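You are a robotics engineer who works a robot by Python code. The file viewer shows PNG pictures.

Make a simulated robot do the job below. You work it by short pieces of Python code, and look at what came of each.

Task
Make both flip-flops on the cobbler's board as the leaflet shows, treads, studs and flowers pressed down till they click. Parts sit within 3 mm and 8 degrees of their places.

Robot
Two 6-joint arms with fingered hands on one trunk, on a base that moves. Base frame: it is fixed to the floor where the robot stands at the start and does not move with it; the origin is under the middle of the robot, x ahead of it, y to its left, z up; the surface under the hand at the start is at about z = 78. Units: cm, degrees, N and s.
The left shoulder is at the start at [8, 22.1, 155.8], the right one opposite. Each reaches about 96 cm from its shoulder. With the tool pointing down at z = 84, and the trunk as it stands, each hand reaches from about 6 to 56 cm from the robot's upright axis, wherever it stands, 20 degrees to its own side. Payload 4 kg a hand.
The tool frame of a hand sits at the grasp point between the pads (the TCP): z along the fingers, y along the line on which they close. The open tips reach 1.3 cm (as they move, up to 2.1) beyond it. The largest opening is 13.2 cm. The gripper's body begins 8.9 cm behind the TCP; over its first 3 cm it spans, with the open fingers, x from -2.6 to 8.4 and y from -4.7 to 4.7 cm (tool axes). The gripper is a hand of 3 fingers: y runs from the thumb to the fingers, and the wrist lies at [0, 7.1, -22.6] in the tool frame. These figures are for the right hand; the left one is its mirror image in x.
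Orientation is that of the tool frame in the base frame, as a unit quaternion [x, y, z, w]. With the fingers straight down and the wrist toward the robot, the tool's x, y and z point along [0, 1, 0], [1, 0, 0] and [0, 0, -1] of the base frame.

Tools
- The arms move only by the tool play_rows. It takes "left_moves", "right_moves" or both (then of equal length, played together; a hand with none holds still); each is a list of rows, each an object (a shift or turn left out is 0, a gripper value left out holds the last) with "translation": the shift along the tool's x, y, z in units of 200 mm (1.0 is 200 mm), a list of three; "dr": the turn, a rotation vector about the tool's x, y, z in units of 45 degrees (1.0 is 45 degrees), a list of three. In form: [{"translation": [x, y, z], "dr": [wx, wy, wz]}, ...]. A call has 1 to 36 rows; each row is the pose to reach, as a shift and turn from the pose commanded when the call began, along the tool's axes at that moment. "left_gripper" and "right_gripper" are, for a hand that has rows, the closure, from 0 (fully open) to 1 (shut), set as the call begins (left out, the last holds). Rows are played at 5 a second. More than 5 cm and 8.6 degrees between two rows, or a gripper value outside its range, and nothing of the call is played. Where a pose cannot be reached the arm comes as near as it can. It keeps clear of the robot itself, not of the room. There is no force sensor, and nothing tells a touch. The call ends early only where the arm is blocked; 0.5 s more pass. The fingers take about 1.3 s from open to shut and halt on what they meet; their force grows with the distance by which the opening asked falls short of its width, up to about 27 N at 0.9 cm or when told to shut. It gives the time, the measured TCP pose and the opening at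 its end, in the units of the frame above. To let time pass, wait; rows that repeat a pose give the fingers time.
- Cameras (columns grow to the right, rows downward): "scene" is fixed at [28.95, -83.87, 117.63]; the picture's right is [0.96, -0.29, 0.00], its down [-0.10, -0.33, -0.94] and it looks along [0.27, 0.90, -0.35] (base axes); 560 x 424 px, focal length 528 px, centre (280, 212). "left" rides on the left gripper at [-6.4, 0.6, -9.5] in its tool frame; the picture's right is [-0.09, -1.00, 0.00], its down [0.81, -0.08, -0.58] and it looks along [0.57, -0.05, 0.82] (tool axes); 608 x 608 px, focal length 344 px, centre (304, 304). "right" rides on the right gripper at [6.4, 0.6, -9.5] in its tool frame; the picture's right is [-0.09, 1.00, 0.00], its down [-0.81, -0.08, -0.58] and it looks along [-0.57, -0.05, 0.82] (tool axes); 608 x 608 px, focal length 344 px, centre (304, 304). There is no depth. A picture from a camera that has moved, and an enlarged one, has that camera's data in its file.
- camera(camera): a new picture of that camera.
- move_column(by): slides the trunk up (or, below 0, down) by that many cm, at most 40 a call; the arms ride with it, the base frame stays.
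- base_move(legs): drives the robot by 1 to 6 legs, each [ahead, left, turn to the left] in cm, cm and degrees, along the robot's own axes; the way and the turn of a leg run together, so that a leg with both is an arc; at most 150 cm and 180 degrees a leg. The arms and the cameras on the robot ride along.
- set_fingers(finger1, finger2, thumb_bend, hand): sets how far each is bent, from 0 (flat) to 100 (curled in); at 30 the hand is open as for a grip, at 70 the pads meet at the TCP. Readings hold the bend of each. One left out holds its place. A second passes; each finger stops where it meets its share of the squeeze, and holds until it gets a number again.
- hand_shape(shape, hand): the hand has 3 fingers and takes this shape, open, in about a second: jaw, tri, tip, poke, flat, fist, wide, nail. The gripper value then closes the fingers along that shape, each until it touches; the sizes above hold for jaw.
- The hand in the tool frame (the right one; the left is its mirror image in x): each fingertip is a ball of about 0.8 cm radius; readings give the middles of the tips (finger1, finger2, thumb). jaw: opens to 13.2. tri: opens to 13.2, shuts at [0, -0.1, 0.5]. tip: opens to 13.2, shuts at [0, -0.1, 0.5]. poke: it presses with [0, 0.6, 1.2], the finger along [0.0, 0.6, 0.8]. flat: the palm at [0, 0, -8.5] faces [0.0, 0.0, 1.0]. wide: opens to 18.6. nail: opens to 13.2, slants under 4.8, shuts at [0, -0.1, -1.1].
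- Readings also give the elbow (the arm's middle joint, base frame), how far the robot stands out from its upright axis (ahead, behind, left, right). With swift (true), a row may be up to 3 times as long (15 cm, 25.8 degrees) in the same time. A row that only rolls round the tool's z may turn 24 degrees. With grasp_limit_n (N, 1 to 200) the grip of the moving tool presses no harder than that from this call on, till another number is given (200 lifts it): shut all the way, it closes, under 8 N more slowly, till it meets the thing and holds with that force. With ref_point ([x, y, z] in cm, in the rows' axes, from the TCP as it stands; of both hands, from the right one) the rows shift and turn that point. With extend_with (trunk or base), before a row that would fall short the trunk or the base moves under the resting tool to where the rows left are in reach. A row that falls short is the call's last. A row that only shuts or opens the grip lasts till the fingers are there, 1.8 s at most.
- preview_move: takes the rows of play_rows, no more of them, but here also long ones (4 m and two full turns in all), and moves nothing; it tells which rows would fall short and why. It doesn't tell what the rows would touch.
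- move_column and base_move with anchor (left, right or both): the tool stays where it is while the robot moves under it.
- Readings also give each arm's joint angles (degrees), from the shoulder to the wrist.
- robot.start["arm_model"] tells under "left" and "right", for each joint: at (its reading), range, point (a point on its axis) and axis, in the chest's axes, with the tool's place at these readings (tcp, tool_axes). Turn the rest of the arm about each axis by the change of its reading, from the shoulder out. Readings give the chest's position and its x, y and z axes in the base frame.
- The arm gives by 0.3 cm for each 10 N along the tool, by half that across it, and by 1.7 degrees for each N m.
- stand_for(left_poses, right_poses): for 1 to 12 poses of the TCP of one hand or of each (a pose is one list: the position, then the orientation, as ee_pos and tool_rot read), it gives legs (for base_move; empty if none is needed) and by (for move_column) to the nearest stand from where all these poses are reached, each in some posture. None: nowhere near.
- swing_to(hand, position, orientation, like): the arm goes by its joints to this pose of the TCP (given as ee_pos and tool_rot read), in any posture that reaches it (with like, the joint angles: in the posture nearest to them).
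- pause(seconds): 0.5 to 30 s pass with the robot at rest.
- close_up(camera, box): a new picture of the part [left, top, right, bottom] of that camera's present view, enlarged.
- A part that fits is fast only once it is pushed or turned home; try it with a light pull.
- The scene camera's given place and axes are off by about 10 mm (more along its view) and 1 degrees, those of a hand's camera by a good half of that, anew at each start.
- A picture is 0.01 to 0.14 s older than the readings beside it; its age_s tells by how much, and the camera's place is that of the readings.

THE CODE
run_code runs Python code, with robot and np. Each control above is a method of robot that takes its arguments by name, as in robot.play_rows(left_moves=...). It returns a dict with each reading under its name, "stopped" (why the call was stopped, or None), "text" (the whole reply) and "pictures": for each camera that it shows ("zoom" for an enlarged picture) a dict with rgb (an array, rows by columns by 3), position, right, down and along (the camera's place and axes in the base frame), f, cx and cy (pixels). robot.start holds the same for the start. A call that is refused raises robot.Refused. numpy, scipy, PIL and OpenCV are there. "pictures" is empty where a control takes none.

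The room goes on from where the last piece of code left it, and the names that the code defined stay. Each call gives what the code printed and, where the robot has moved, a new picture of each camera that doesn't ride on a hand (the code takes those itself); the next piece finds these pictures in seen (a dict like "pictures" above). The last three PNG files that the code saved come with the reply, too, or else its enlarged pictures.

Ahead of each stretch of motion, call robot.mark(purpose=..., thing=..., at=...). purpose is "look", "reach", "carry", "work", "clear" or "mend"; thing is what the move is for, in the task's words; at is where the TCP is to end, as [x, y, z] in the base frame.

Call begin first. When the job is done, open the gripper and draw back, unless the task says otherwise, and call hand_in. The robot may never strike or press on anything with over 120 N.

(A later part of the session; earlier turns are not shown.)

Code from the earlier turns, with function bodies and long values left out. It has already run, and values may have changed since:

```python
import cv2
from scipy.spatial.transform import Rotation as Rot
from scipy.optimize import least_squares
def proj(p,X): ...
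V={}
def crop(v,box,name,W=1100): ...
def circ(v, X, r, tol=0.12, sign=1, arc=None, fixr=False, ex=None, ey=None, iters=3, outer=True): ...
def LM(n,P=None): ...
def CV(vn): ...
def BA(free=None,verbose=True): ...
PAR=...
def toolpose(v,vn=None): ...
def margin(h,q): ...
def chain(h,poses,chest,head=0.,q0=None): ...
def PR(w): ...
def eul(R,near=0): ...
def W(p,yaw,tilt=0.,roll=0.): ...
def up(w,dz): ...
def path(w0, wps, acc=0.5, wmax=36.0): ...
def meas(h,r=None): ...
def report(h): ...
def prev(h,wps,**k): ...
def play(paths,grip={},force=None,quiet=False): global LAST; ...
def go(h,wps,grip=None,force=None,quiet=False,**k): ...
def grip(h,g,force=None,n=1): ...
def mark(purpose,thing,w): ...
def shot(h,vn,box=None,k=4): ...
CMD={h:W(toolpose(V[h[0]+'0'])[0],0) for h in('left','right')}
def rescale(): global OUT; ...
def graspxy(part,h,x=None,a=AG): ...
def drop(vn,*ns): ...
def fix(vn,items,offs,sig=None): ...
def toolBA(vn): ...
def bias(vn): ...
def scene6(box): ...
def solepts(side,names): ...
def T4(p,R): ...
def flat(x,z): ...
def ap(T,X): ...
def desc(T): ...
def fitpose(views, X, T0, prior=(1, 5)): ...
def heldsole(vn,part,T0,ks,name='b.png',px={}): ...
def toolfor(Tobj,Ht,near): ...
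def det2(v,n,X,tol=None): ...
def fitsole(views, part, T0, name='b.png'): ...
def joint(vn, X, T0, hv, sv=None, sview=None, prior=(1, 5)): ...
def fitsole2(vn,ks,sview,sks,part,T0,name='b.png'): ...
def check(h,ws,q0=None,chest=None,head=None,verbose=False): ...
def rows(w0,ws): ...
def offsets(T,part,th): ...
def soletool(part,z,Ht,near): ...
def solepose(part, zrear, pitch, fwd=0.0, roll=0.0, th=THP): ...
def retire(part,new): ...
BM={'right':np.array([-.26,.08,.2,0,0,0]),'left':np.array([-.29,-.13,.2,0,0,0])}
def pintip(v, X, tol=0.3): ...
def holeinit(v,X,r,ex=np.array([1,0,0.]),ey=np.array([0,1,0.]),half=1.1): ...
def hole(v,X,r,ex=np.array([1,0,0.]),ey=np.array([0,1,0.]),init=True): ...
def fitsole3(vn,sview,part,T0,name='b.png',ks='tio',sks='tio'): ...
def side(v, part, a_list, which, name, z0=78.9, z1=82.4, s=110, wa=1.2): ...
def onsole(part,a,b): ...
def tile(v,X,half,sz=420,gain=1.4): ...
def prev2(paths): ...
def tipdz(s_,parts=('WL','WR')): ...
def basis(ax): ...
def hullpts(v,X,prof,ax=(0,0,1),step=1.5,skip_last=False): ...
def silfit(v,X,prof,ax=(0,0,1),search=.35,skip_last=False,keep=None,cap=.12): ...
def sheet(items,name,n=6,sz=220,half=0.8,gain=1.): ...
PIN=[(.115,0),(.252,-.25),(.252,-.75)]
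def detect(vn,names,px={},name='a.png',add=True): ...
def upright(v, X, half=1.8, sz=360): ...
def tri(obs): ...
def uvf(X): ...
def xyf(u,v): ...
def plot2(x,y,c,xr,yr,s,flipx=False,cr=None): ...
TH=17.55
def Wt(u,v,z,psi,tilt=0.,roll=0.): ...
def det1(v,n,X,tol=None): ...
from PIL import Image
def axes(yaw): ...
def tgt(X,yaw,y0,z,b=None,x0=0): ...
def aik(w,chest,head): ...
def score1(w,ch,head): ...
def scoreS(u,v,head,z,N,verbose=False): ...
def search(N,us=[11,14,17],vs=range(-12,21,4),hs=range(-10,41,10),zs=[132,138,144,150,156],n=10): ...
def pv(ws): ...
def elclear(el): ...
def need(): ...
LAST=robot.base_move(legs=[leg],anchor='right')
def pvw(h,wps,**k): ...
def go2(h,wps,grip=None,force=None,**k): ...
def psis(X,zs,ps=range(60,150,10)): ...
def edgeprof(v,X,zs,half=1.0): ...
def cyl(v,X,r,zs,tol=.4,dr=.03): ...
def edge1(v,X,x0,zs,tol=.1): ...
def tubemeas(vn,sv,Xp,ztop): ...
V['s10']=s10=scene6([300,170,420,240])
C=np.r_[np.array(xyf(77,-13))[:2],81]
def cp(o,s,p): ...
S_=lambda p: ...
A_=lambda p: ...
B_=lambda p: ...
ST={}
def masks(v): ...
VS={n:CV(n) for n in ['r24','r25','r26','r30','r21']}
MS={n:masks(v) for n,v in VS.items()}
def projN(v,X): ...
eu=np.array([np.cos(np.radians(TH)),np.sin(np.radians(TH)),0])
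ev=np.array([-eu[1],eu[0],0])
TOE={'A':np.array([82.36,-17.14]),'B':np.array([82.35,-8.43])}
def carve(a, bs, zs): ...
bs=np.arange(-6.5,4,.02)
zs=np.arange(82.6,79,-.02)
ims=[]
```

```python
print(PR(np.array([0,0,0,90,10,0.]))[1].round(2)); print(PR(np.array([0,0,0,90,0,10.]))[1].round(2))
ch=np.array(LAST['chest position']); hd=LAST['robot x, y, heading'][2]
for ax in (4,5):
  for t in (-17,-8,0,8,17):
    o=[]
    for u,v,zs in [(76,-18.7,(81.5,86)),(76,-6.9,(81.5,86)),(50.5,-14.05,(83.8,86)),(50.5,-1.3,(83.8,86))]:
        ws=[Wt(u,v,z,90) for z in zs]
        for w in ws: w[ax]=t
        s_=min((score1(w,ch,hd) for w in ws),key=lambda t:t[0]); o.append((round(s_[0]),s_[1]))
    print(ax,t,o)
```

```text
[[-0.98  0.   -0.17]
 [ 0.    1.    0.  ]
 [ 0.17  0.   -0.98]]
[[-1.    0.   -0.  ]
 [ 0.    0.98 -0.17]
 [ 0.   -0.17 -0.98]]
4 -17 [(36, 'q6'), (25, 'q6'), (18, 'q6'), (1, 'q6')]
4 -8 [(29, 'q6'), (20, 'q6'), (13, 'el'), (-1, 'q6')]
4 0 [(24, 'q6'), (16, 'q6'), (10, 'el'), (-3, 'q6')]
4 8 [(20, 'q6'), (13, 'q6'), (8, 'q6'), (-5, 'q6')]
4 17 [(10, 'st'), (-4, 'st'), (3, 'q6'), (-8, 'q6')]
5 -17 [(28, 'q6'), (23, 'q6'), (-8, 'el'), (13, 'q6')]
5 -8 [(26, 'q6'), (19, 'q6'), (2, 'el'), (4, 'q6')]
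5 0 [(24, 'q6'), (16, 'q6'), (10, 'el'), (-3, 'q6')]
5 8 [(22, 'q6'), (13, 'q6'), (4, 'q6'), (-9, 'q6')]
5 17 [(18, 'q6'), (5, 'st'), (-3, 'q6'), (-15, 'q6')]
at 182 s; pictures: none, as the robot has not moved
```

```python
BM['right']=np.array([.18,-.03,.14,0,0,0.])
w0=CMD['right'].copy()
gA=Wt(75.44,-18.77,81.60,90,-17)-BM['right']; print(gA)
mark('clear','toe post',up(w0,3.5))
go2('right',[(up(w0,-.1),0.5),(up(w0,3.4),5)],grip=0.6)
mark('reach','right strap',gA)
w0=CMD['right'].copy(); wm=0.15*w0+0.85*gA; wm[2]=86.8
go2('right',[(wm,15),(up(gA,2.8),6)],grip=0.245)
shot('right','r32')
Image.fromarray(V['r32']['rgb']).resize((1216,1216),Image.LANCZOS).save('b.png')
V['s10']=s10=scene6([235,150,420,245]); crop(s10,[245*6,160*6,415*6,240*6],'d.png',1400)
```

```text
[ 77.408   4.882  81.46  107.55  -17.      0.   ]
7 rows; every row is in reach ; margin 22 q6 at 6
right t 185.3 stop None meas [ 55.26  14.04  86.7  144.51   0.1   -0.05] -cmd [ 0.07 -0.17 -0.03 -0.04  0.1  -0.05] open 5.29 tips [[1.2, 3.46, 0.48], [-1.25, 3.39, 0.45], [-0.03, -3.58, 0.37]] q [-20.8, -16.5, 0.0, 103.7, -39.5, -93.4, -81.5] chest z 151.75
13 rows; every row is in reach ; margin 21 el at 3
right t 188.3 stop None meas [ 77.5    4.81  84.27 107.7  -17.1    0.1 ] -cmd [ 0.09 -0.07  0.01  0.15 -0.1   0.1 ] open 10.08 tips [[1.17, 5.81, 0.46], [-1.19, 5.74, 0.49], [-0.03, -5.88, 0.37]] q [16.5, -3.1, 0.0, 85.6, -43.5, -77.1, -67.2] chest z 151.72
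r32 cam-derived pose - cmd [ 0.12 -0.17  0.06  0.15 -0.19  0.18]
at 188 s; pictures: scene, b.png, d.png
```

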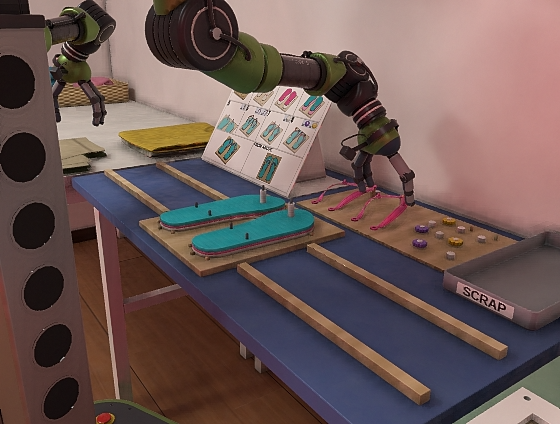

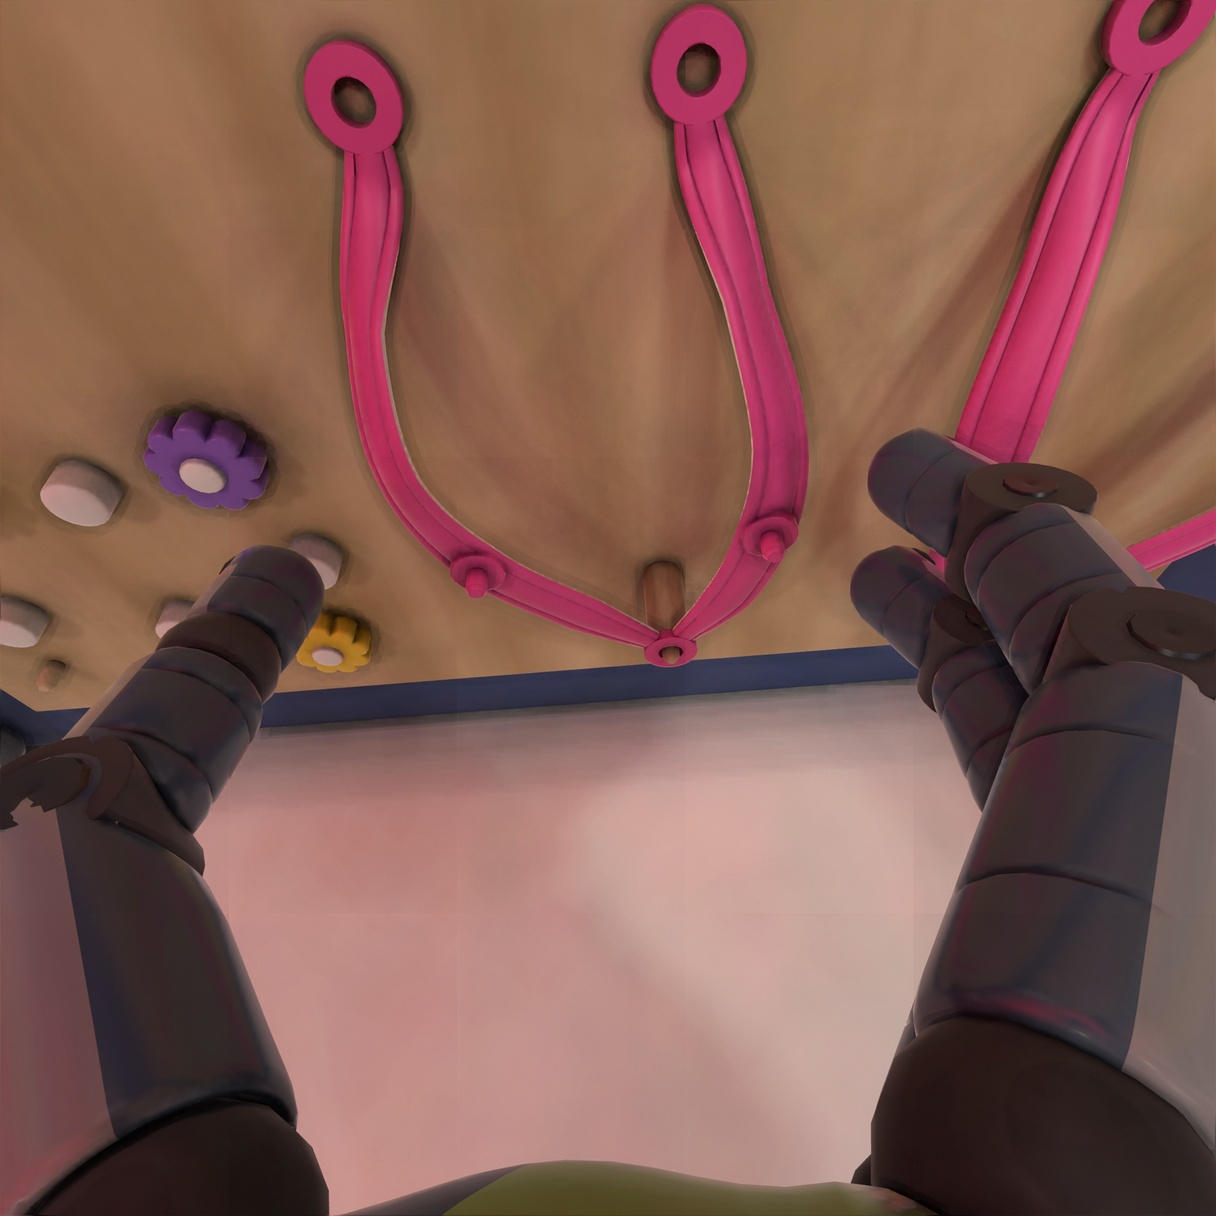

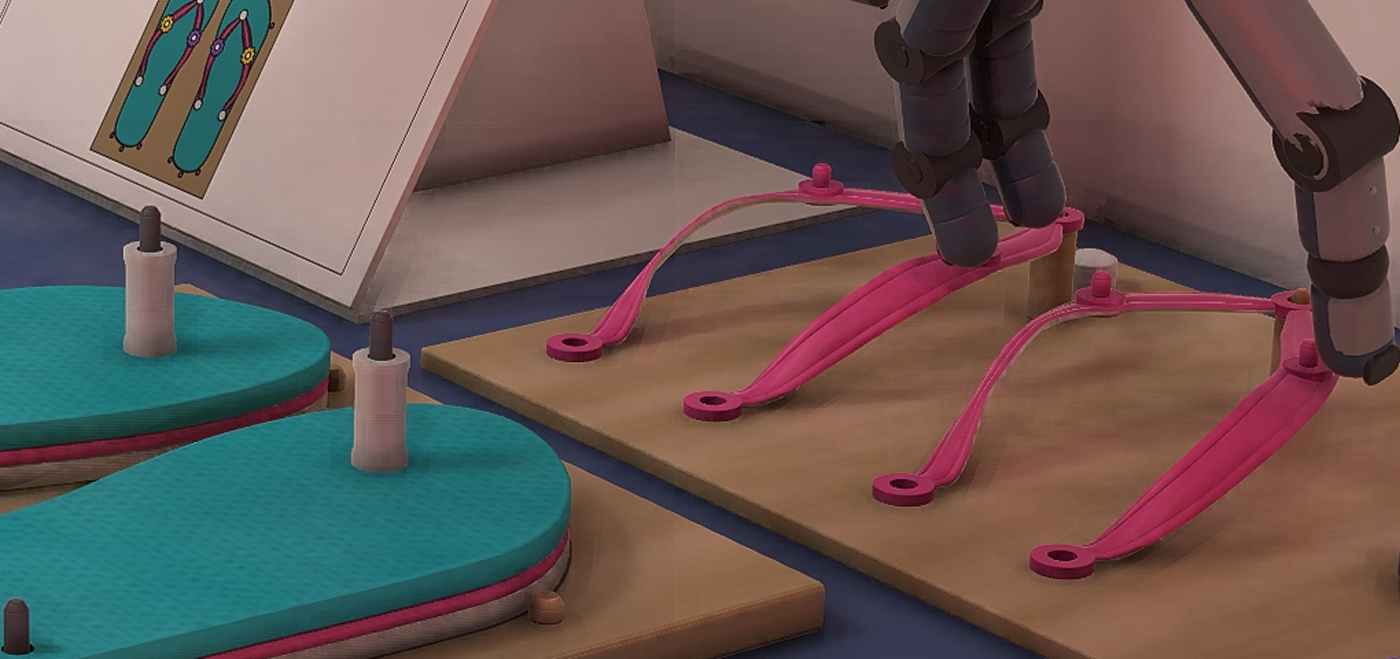

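```python
detect('r32',['ringAr','ringAl','fp2','st2','fy2']); BA(free=['e_r32']); print(bias('r32'))
VS['r32']=CV('r32'); MS['r32']=masks(VS['r32']); VS['r24']=CV('r24')
hv=VS['r32']
for n,px in dict(toeA=(671,650),pAi=(772,556),pAo=(476,592)).items():
    if n=='toeA':
        a=circ(hv,ST[n],.75,tol=.2,sign=0,fixr=True,arc=None); print(a['X'],uvf(a['X']))
sheetX=[(hv,ST['toeA']),(VS['s10'],ST['toeA']),(VS['r25'],ST['toeA']),(VS['r24'],ST['toeA'])]
Image.fromarray(np.hstack([np.array(tile(v,X,1.1,300)) for v,X in sheetX])).save('b.png')
ims=[]
for a in [-4.5,-5.6,-6,-6.75,-7.4,-7.9,-8.5]:
    c=carve(a,bs,zs); im=np.clip(c*24,0,255).astype(np.uint8); im=cv2.cvtColor(im,cv2.COLOR_GRAY2RGB)
    o=[]
    for sel in (bs<-2,bs>0):
        cc=c[:,sel]; mk=cc>=cc.max()-.5; jj=np.where(mk.any(0))[0]; j=jj[0] if bs[sel][0]<-3 else jj[-1]
        o.append((round(bs[sel][j],2),round(zs[mk[:,j]].mean(),2),cc.max()))
    print(a,np.array(o).tolist())
    cv2.putText(im,str(a),(250,20),0,.6,(255,255,0),1); ims.append(im)
ims.append(ims[0]*0)
Image.fromarray(np.hstack([np.vstack(ims[:4]),np.vstack(ims[4:])])).save('c.png')
```

```text
ringAr [-0.07 -0.11  0.  ] q 0.010; ringAl [-0.09 -0.11  0.  ] q 0.012; fp2 [-0.01 -0.12 -0.05] q 0.487; st2 [-0.   -0.16 -0.06] q 0.352; fy2 [ 0.03 -0.09  0.01] q 0.508; 
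cost 78.9 n 551
r24 rms 1.99 [('fy2', [0.06, -0.68])]
r32 rms 2.13 [('ringAr', [-0.01, -0.4]), ('st2', [0.33, 0.47]), ('fy2', [-0.13, -0.44])]
[ 0.223 -0.071  0.049  0.052 -0.047  0.123]
[83.691  8.438 81.498] [ 82.34  -17.191  81.498]
Traceback (most recent call last):
  File "code130", line 15, in <module>
    o.append((round(bs[sel][j],2),round(zs[mk[:,j]].mean(),2),cc.max()))
                                        ~~^^^^^^^^^
TypeError: only integer scalar arrays can be converted to a scalar index
at 188 s; pictures: a.png, b.png
```

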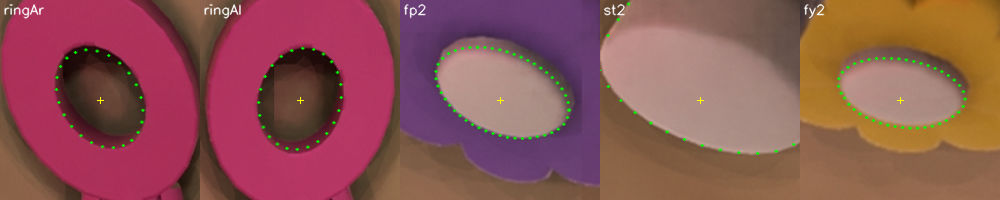

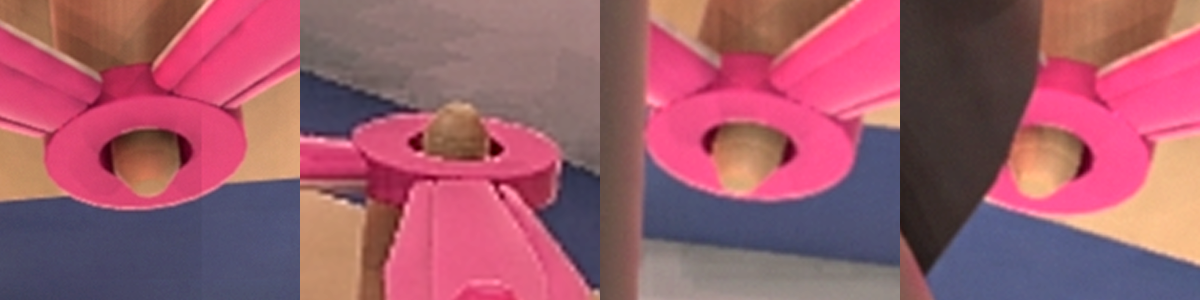

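```python
bs=np.arange(-6.5,4,.02); zs=np.arange(82.6,79,-.02); ims=[]
TOE['A']=np.array([82.35,-17.17]); TOE['B']=np.array([82.35,-8.42])
for a in [-4.5,-5.6,-6,-6.75,-7.4,-7.9,-8.5]:
    c=carve(a,bs,zs); im=np.clip(c*24,0,255).astype(np.uint8); im=cv2.cvtColor(im,cv2.COLOR_GRAY2RGB)
    o=[]
    for sel in (bs<-2,bs>0):
        cc=c[:,sel]; mk=cc>=cc.max()-.5; jj=np.where(mk.any(0))[0]; j=jj[0] if bs[sel][0]<-3 else jj[-1]
        o.append((round(bs[sel][j],2),round(zs[mk[:,j]].mean(),2),cc.max()))
    print(a,np.array(o).tolist())
    cv2.putText(im,str(a),(250,20),0,.6,(255,255,0),1); ims.append(im)
ims.append(ims[0]*0)
Image.fromarray(np.hstack([np.vstack(ims[:4]),np.vstack(ims[4:])])).save('c.png')
p,R=toolBA('r32')
for t in LAST['right_fingertips']: print(uvf(p+R@np.array(t))-[82.35,-17.17,2.8])
```

```text
-4.5 [[-5.12, 81.58, 7.0], [2.78, 81.62, 10.0]]
-5.6 [[-5.6, 81.51, 7.0], [2.9, 81.52, 11.0]]
-6 [[-5.68, 81.5, 7.0], [2.9, 81.46, 11.0]]
-6.75 [[-5.8, 81.44, 8.0], [2.86, 81.26, 12.0]]
-7.4 [[-6.0, 81.12, 9.0], [2.74, 81.03, 12.0]]
-7.9 [[-6.06, 80.8, 8.0], [2.62, 80.79, 12.0]]
-8.5 [[-6.02, 80.51, 8.0], [2.4, 80.44, 12.0]]
[-7.867  4.156 80.715]
[-5.601  4.088 81.378]
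[-6.742 -7.533 81.176]
at 188 s; pictures: c.png
```

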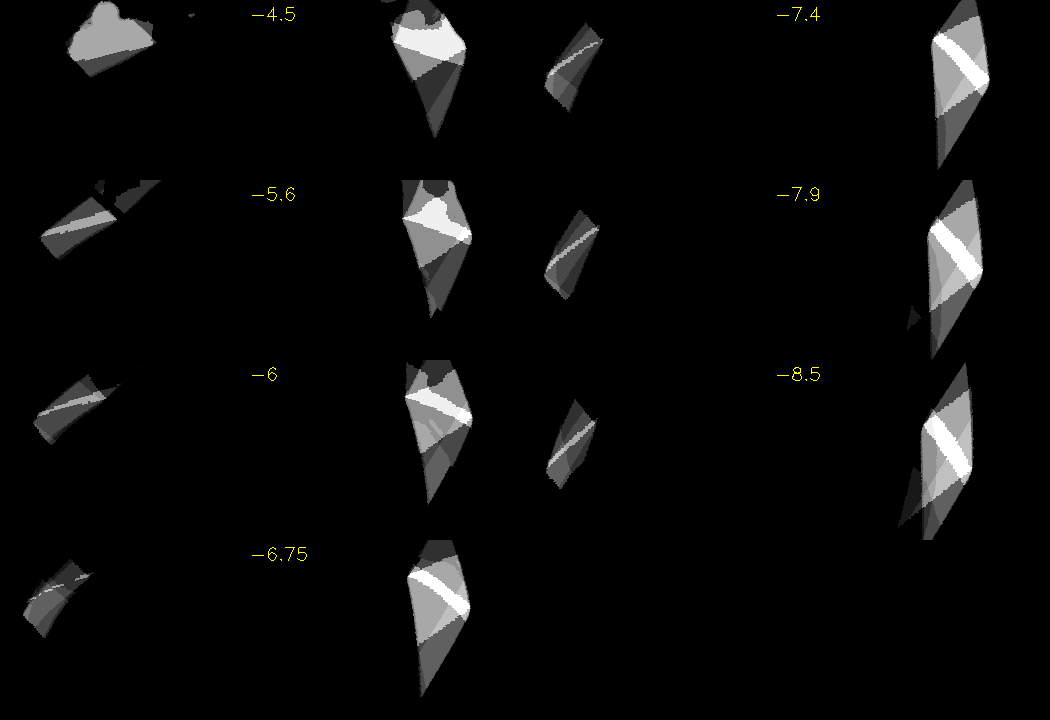

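```python
go('right',[(up(gA,.8),4),(up(gA,-.03),2)])
shot('right','r33')
Image.fromarray(V['r33']['rgb']).resize((1216,1216),Image.LANCZOS).save('b.png')
detect('r33',['ringAr','ringAl','fp2']); BA(free=['e_r33'],verbose=False); print(bias('r33'))
p,R=toolBA('r33')
for t in LAST['right_fingertips']: print(uvf(p+R@np.array(t))-[82.35,-17.17,0])
V['s10']=s10b=scene6([330,170,420,240]); crop(s10b,[345*6,175*6,425*6,235*6],'d.png',1000)
```

```text
right t 190.0 stop None meas [ 77.53   4.68  81.55 107.6  -17.08   0.2 ] -cmd [ 0.12 -0.2   0.12  0.05 -0.08  0.2 ] open 10.08 tips [[1.17, 5.81, 0.46], [-1.19, 5.74, 0.49], [-0.03, -5.88, 0.37]] q [16.4, -1.9, 0.0, 79.5, -44.4, -73.6, -63.7] chest z 151.72
r33 cam-derived pose - cmd [ 0.18 -0.14  0.24 -0.01 -0.16  0.24]
ringAr [-0.01 -0.05  0.  ] q 0.017; ringAl [-0.02 -0.02  0.  ] q 0.014; fp2 [ 0.04 -0.08  0.03] q 0.484; 
[ 0.222 -0.116  0.186 -0.025 -0.042  0.051]
[-7.875  4.116 80.828]
[-5.61   4.045 81.491]
[-6.762 -7.575 81.276]
at 190 s; pictures: scene, b.png, a.png, d.png
```

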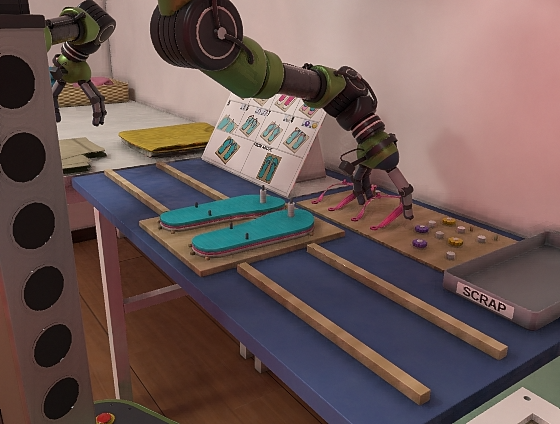

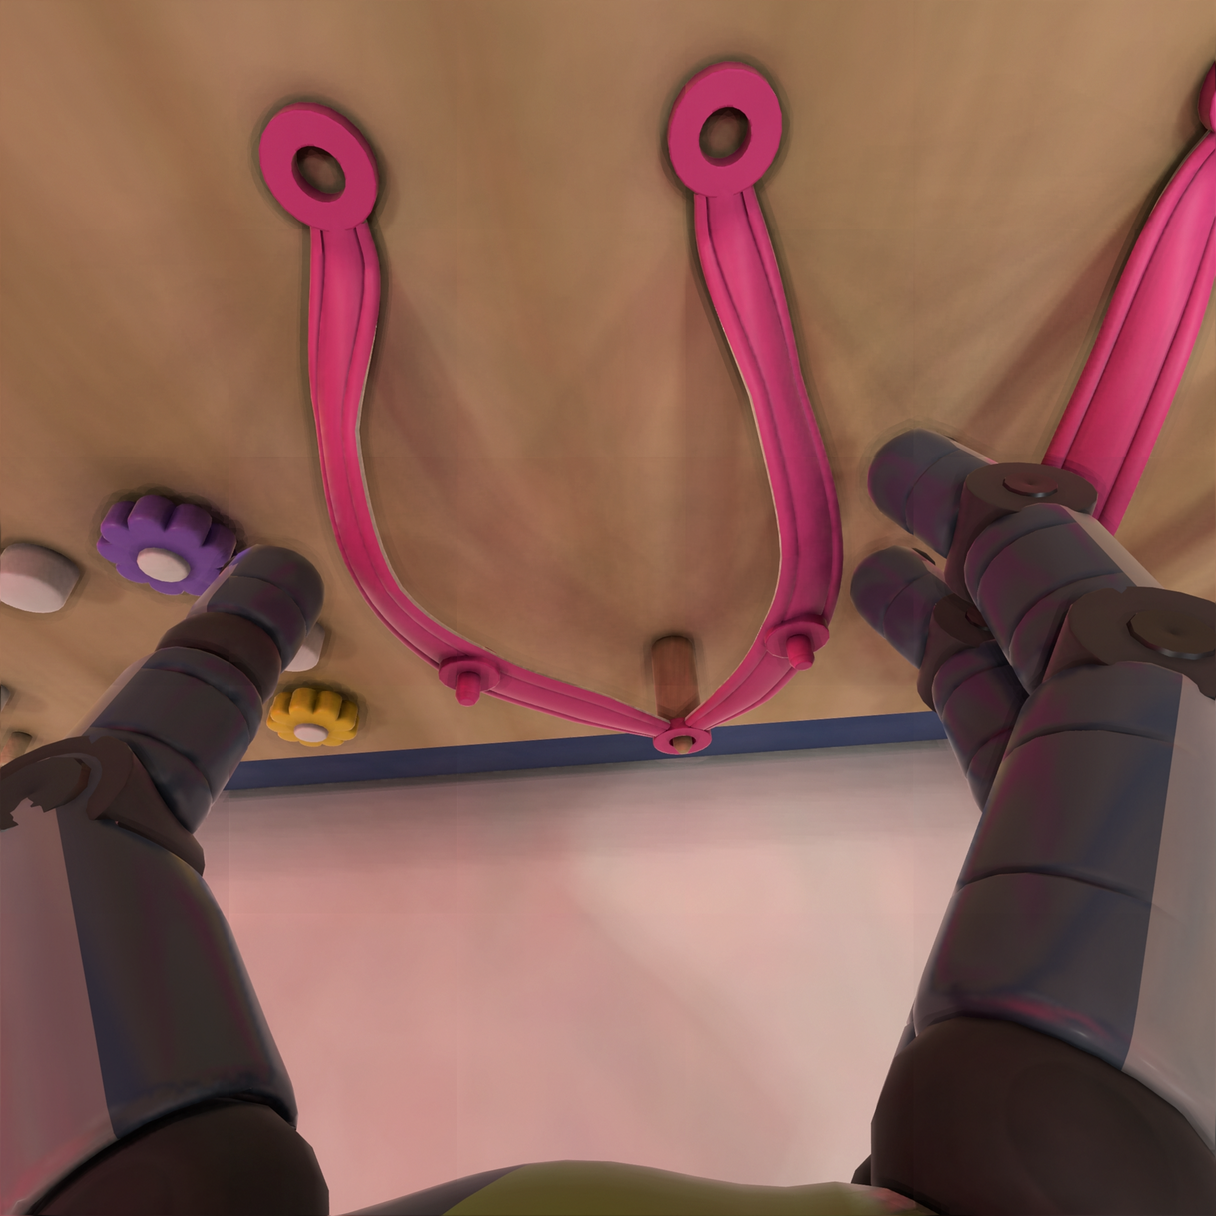

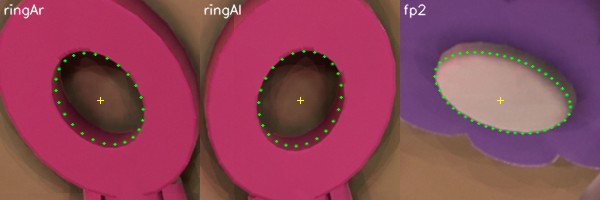

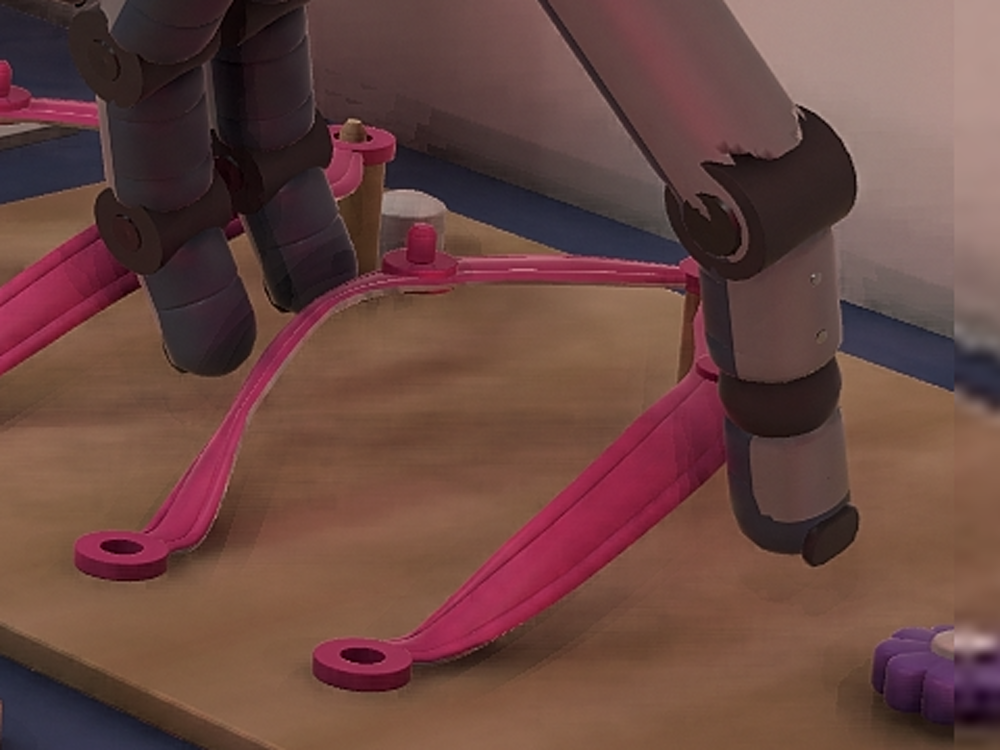

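```python
go('right',[(up(CMD['right'],-.12),.6)],grip=0.42,force=7)
shot('right','r34')
Image.fromarray(V['r34']['rgb']).resize((1216,1216),Image.LANCZOS).save('b.png')
V['s10']=s10b=scene6([330,170,420,240]); crop(s10b,[345*6,175*6,420*6,235*6],'d.png',1000)
```

```text
right t 191.4 stop None meas [ 77.54   4.67  81.43 107.72 -17.08   0.22] -cmd [ 0.13 -0.21  0.12  0.17 -0.08  0.22] open 8.22 tips [[1.2, 4.77, 0.6], [-1.16, 5.06, 0.5], [-0.12, -5.08, 0.35]] q [16.4, -1.7, 0.0, 79.1, -44.5, -73.5, -63.5] chest z 151.72
r34 cam-derived pose - cmd [ 0.33 -0.08  0.18  0.06 -0.13  0.19]
at 191 s; pictures: scene, b.png, d.png
```

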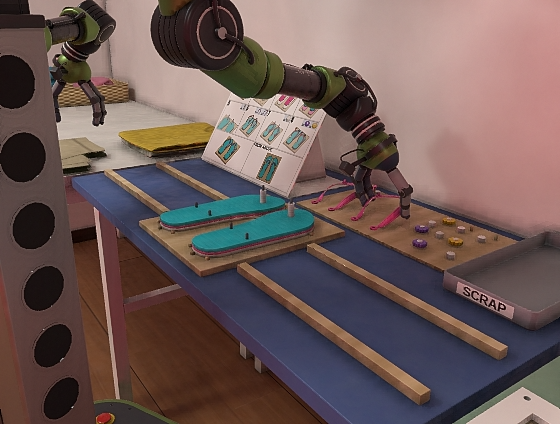

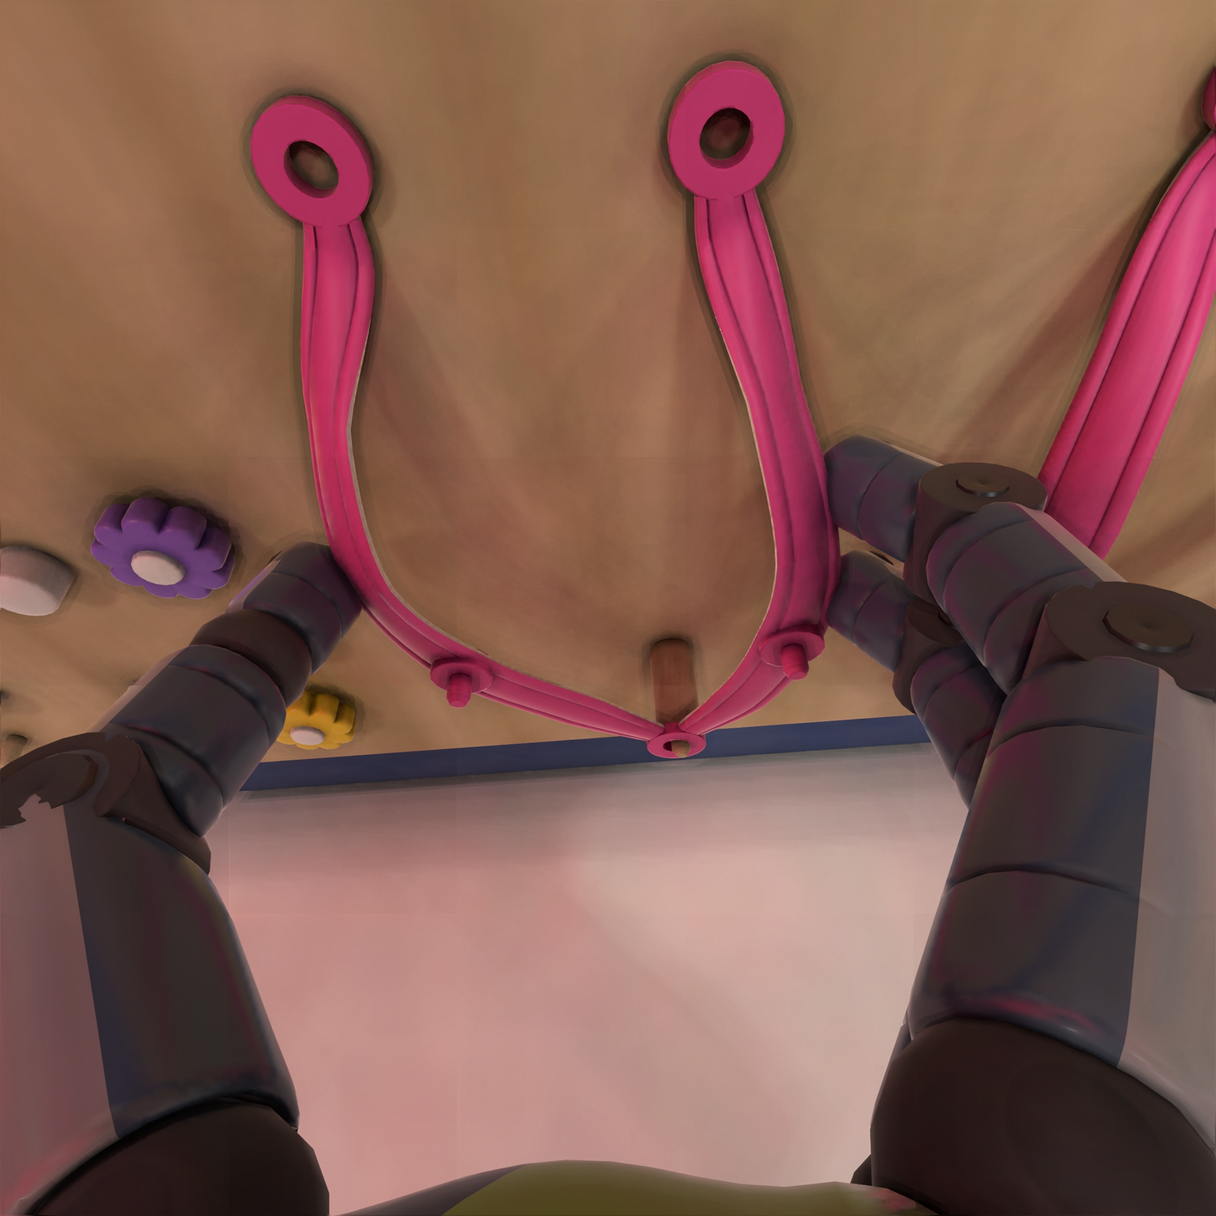

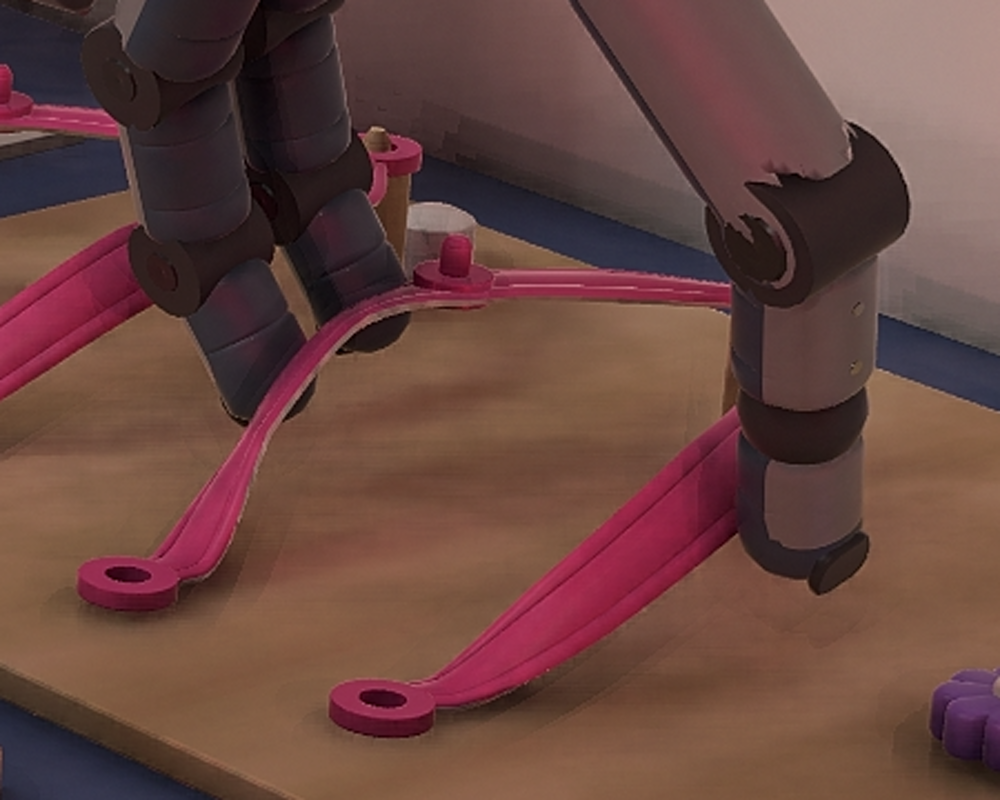

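```python
w0=CMD['right'].copy()
D=(56.787-82.35)*eu+(-12.491+17.25)*ev
wh=w0.copy(); wh[:3]+=D+[0,0,3.85]
mark('carry','right strap',up(wh,-1.55))
def lerp(a,b,t,z): 
    w=(1-t)*a+t*b; w[2]=z; return w
z0=w0[2]
go2('right',[(up(w0,1.5),3),(lerp(w0,wh,.08,z0+5),9),(lerp(w0,wh,.35,z0+7.3),14),(lerp(w0,wh,.75,z0+7.2),14),(up(wh,.9),8),(wh,3)])
shot('right','r35')
Image.fromarray(V['r35']['rgb']).resize((1216,1216),Image.LANCZOS).save('b.png')
V['s11']=s11=scene6([215,160,310,245]); crop(s11,[215*6,170*6,310*6,245*6],'d.png',1200)
```

```text
20 rows; every row is in reach ; margin 6 el at 11
right t 195.6 stop None meas [ 51.73   1.49  85.25 107.6  -17.2    0.22] -cmd [ 0.13 -0.22  0.09  0.05 -0.2   0.22] open 8.22 tips [[1.2, 4.77, 0.6], [-1.16, 5.06, 0.5], [-0.12, -5.08, 0.35]] q [-22.2, -35.3, 0.0, 110.9, -37.6, -97.3, -34.2] chest z 151.72
r35 cam-derived pose - cmd [ 0.21 -0.16  0.13 -0.04 -0.19  0.25]
at 196 s; pictures: scene, b.png, d.png
```

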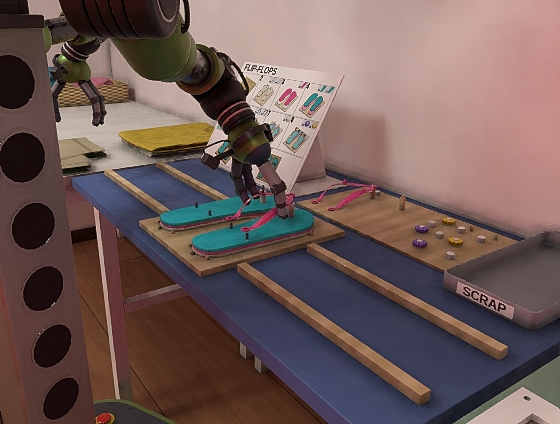

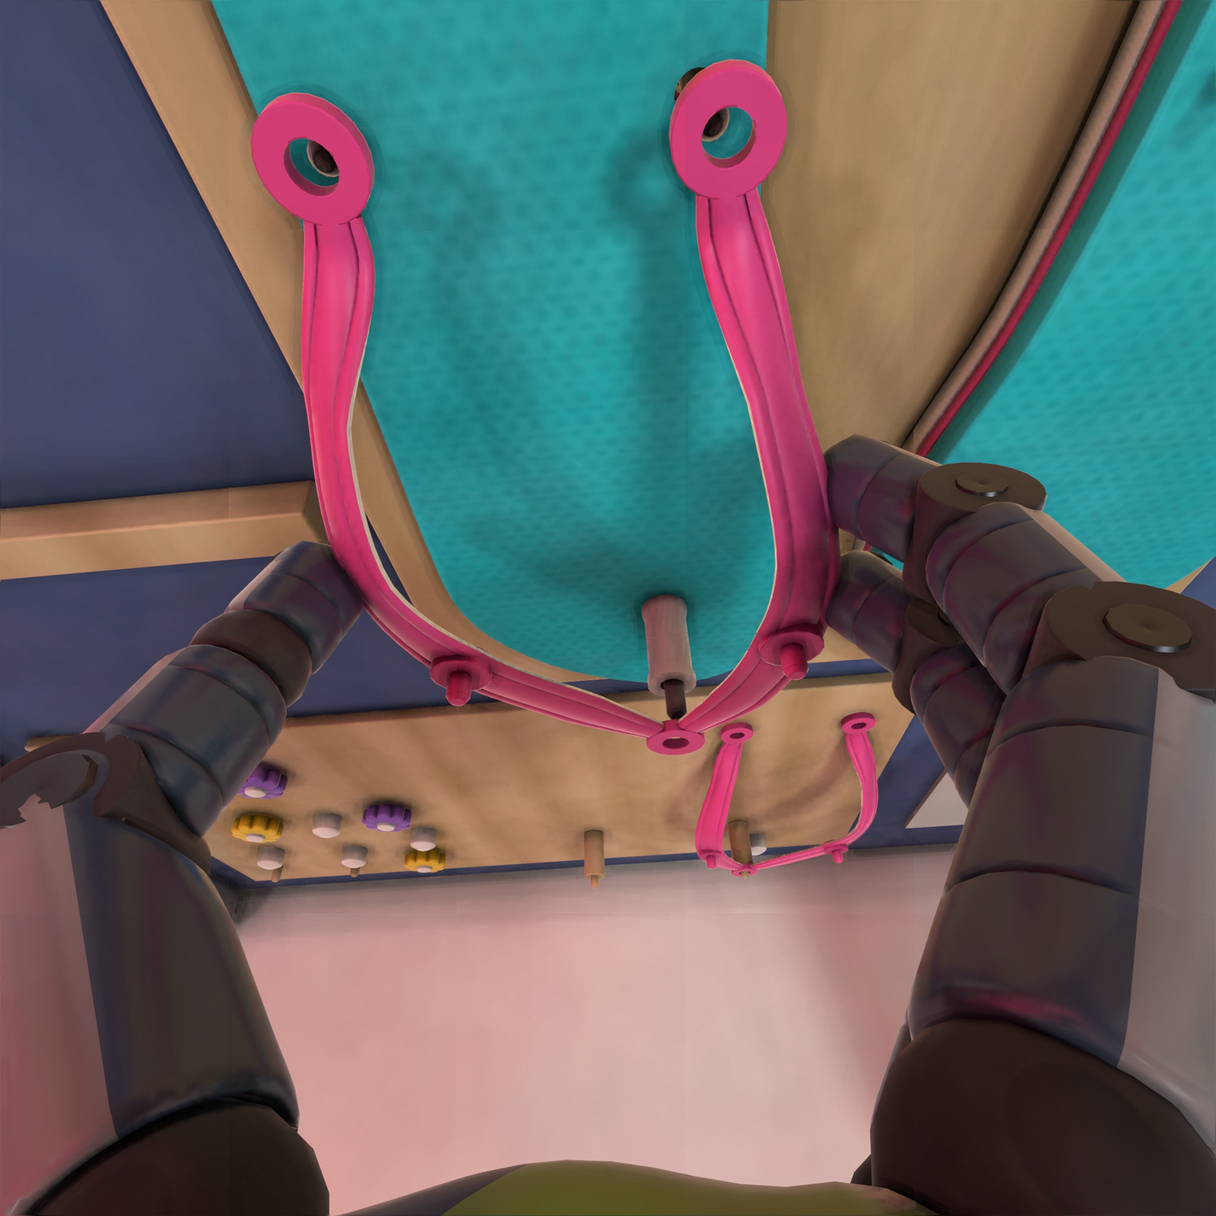

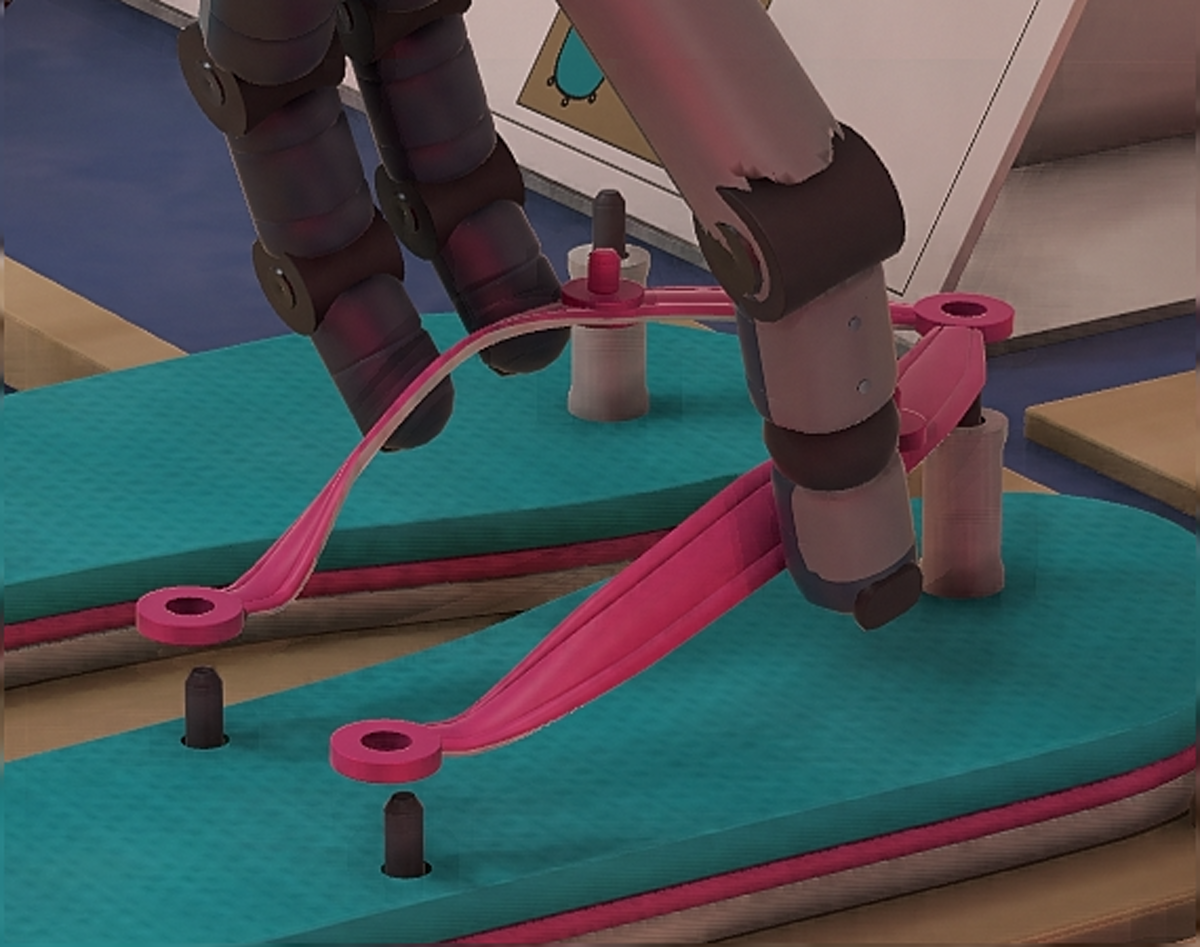

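```python
def camfit(hv,obs,lat=(),sr=0.1,st=0.3):
    # obs: (X,uv,sigma_cm); lat: (X,ex,offset) lateral only
    def mk(x):
        Re=Rot.from_rotvec(np.radians(x[3:])).as_matrix(); v=dict(hv); v['position']=hv['position']+x[:3]
        for k in('right','down','along'): v[k]=Re@hv[k]
        return v
    def res(x):
        v=mk(x); r=[x[:3]/st,x[3:]/sr]
        for X,uv,sg in obs: r.append((proj(v,X)-uv)*((X-v['position'])@v['along'])/v['f']/sg)
        for X,uv,sg in lat: r.append((proj(v,X)-uv)[:1]*((X-v['position'])@v['along'])/v['f']/sg)
        return np.concatenate(r)
    s=least_squares(res,np.zeros(6)); return mk(s.x),s.x,s.fun[6:]
def dots(v,X,rs,half=.9,sz=300,ex=np.array([1,0,0.]),ey=np.array([0,1,0.])):
    uv=proj(v,X); k=half*v['f']/((X-v['position'])@v['along']); s=sz/2/k
    im=cv2.warpAffine(v['rgb'],np.array([[s,0,sz/2-s*uv[0]],[0,s,sz/2-s*uv[1]]]),(sz,sz),flags=cv2.INTER_CUBIC)
    im=np.clip(im*1.4,0,255).astype(np.uint8)
    for Xc,r in rs:
        for t in np.linspace(0,2*np.pi,24,endpoint=False):
            q=(proj(v,Xc+r*(np.cos(t)*ex+np.sin(t)*ey))-uv)*s+sz/2; cv2.circle(im,(int(round(q[0])),int(round(q[1]))),1,(0,255,0),-1)
    return im
def strapmeas(vn,sv,part,dz=0.85,off=np.zeros(3),skip=()):
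    hv=CV(vn); P={k:LM(part+'_'+k+'^') for k in 'tio'}; obs=[]; ims=[]
    for k in 'io':
        if k in skip: continue
        a=circ(hv,P[k],.12,tol=.06,sign=0,fixr=True) if False else None
        X=holeinit2(hv,P[k]); obs.append((P[k],proj(hv,X),.02)); ims.append(dots(hv,X,[(X,.13),(X-[0,0,.22],.268)],.6,200))
    d,_,ex=cyl(hv,P['t'],.268,np.linspace(-.75,-.35,6),tol=.3); Xs=P['t']-[0,0,.55]
    hv2,x,r=camfit(hv,obs,[(Xs,proj(hv,Xs+d*ex),.02)]); print('cam',x.round(2),'res',r.round(1))
    out={}; 
    for k in 'tio':
        a=hole(hv2,P[k]+[0,0,dz]+off,.33); b=hole(sv,a['X'],.33,init=False) ; b=hole(sv,b['X'],.33,init=False)
        X,e=tri([(hv2,a['uv']),(sv,b['uv'])]); out[k]=X
        print(k,'ring-pin uvz',np.round(uvf(X)-uvf(P[k]),3),e)
        ims+= [dots(hv2,a['X'],[(a['X'],.33)],.9,200),dots(sv,b['X'],[(b['X'],.33)],.9,200)]
    while len(ims)%4: ims.append(ims[0]*0)
    Image.fromarray(np.vstack([np.hstack(ims[i:i+4]) for i in range(0,len(ims),4)])).save('a.png')
    return out,hv2
hv=CV('r35')
Image.fromarray(np.hstack([dots(hv,LM('WR_'+k+'^'),[(LM('WR_'+k+'^'),.12),(LM('WR_'+k+'^')-[0,0,.22],.268)],.7,400) for k in 'tio'])).save('a.png')
```

```text
at 196 s; pictures: a.png
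```

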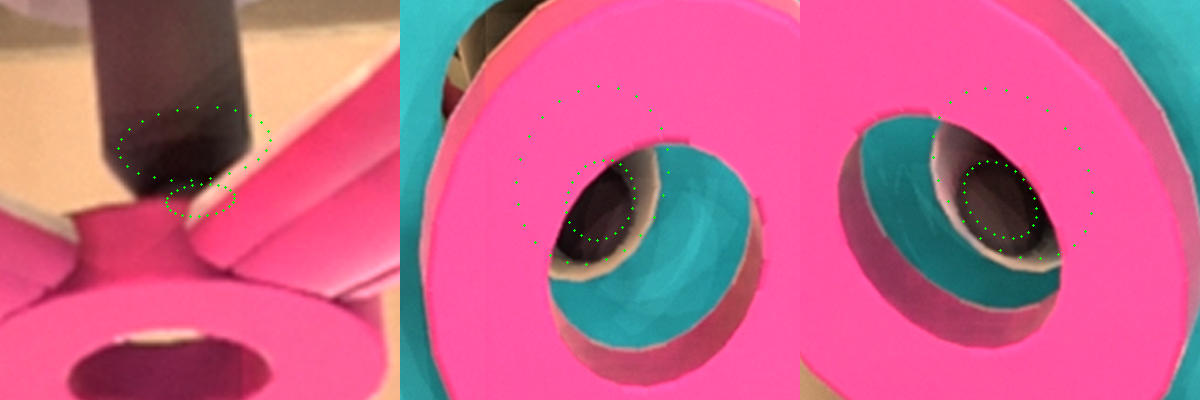

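```python
def holeinit2(v,X):
    uv=proj(v,X); k=int(.45*v['f']/((X-v['position'])@v['along'])); x0,y0=int(uv[0])-k,int(uv[1])-k
    I=cv2.GaussianBlur(v['rgb'][max(y0,0):y0+2*k,x0:x0+2*k].astype(float)+3,(0,0),.8); y0=max(y0,0); r,g,b=I[...,0],I[...,1],I[...,2]
    pink=cv2.dilate(((r/g>1.7)&(r>70)).astype(np.uint8),np.ones((9,9)))>0
    teal=(g-r>0.5*np.percentile(g-r,97)).astype(np.uint8)
    e=(teal>0)&(cv2.erode(teal,np.ones((3,3)))==0)&~pink
    pts=np.argwhere(e)[:,::-1]+[x0,y0]
    th=np.linspace(0,2*np.pi,48,endpoint=False); M=np.vstack([np.c_[r_*np.cos(th),r_*np.sin(th),np.full(48,z)] for r_,z in PIN])
    def res(x):
        H=cv2.convexHull(projN(v,X+[x[0],x[1],0]+M).astype(np.float32))
        return np.array([cv2.pointPolygonTest(H,(float(p[0]),float(p[1])),True)+.5 for p in pts]+list(x*3))
    s=least_squares(res,np.zeros(2),loss='soft_l1',diff_step=None,x_scale=.1,jac=lambda x:np.stack([(res(x+d)-res(x-d))/.01 for d in np.eye(2)*.005],1))
    print('pin fit',len(pts),s.x.round(3),'rms px %.1f'%np.sqrt(np.median(s.fun**2)))
    return X+[s.x[0],s.x[1],0]
out,hv2=strapmeas('r35',s11,'WR',off=np.array([-.2,.05,0]))
```

```text
pin fit 129 [ 0.062 -0.001] rms px 0.3
pin fit 147 [ 0.057 -0.022] rms px 0.5
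cam [-0.05  0.01 -0.02 -0.01 -0.01  0.06] res [-0.4 -0.1 -0.   0.1  0.5]
t ring-pin uvz [-0.591 -0.142  0.902] [0.003, 0.01]
i ring-pin uvz [-0.144  0.1    0.942] [0.005, 0.018]
o ring-pin uvz [-0.215  0.112  0.781] [0.006, 0.023]
at 196 s; pictures: a.png
```

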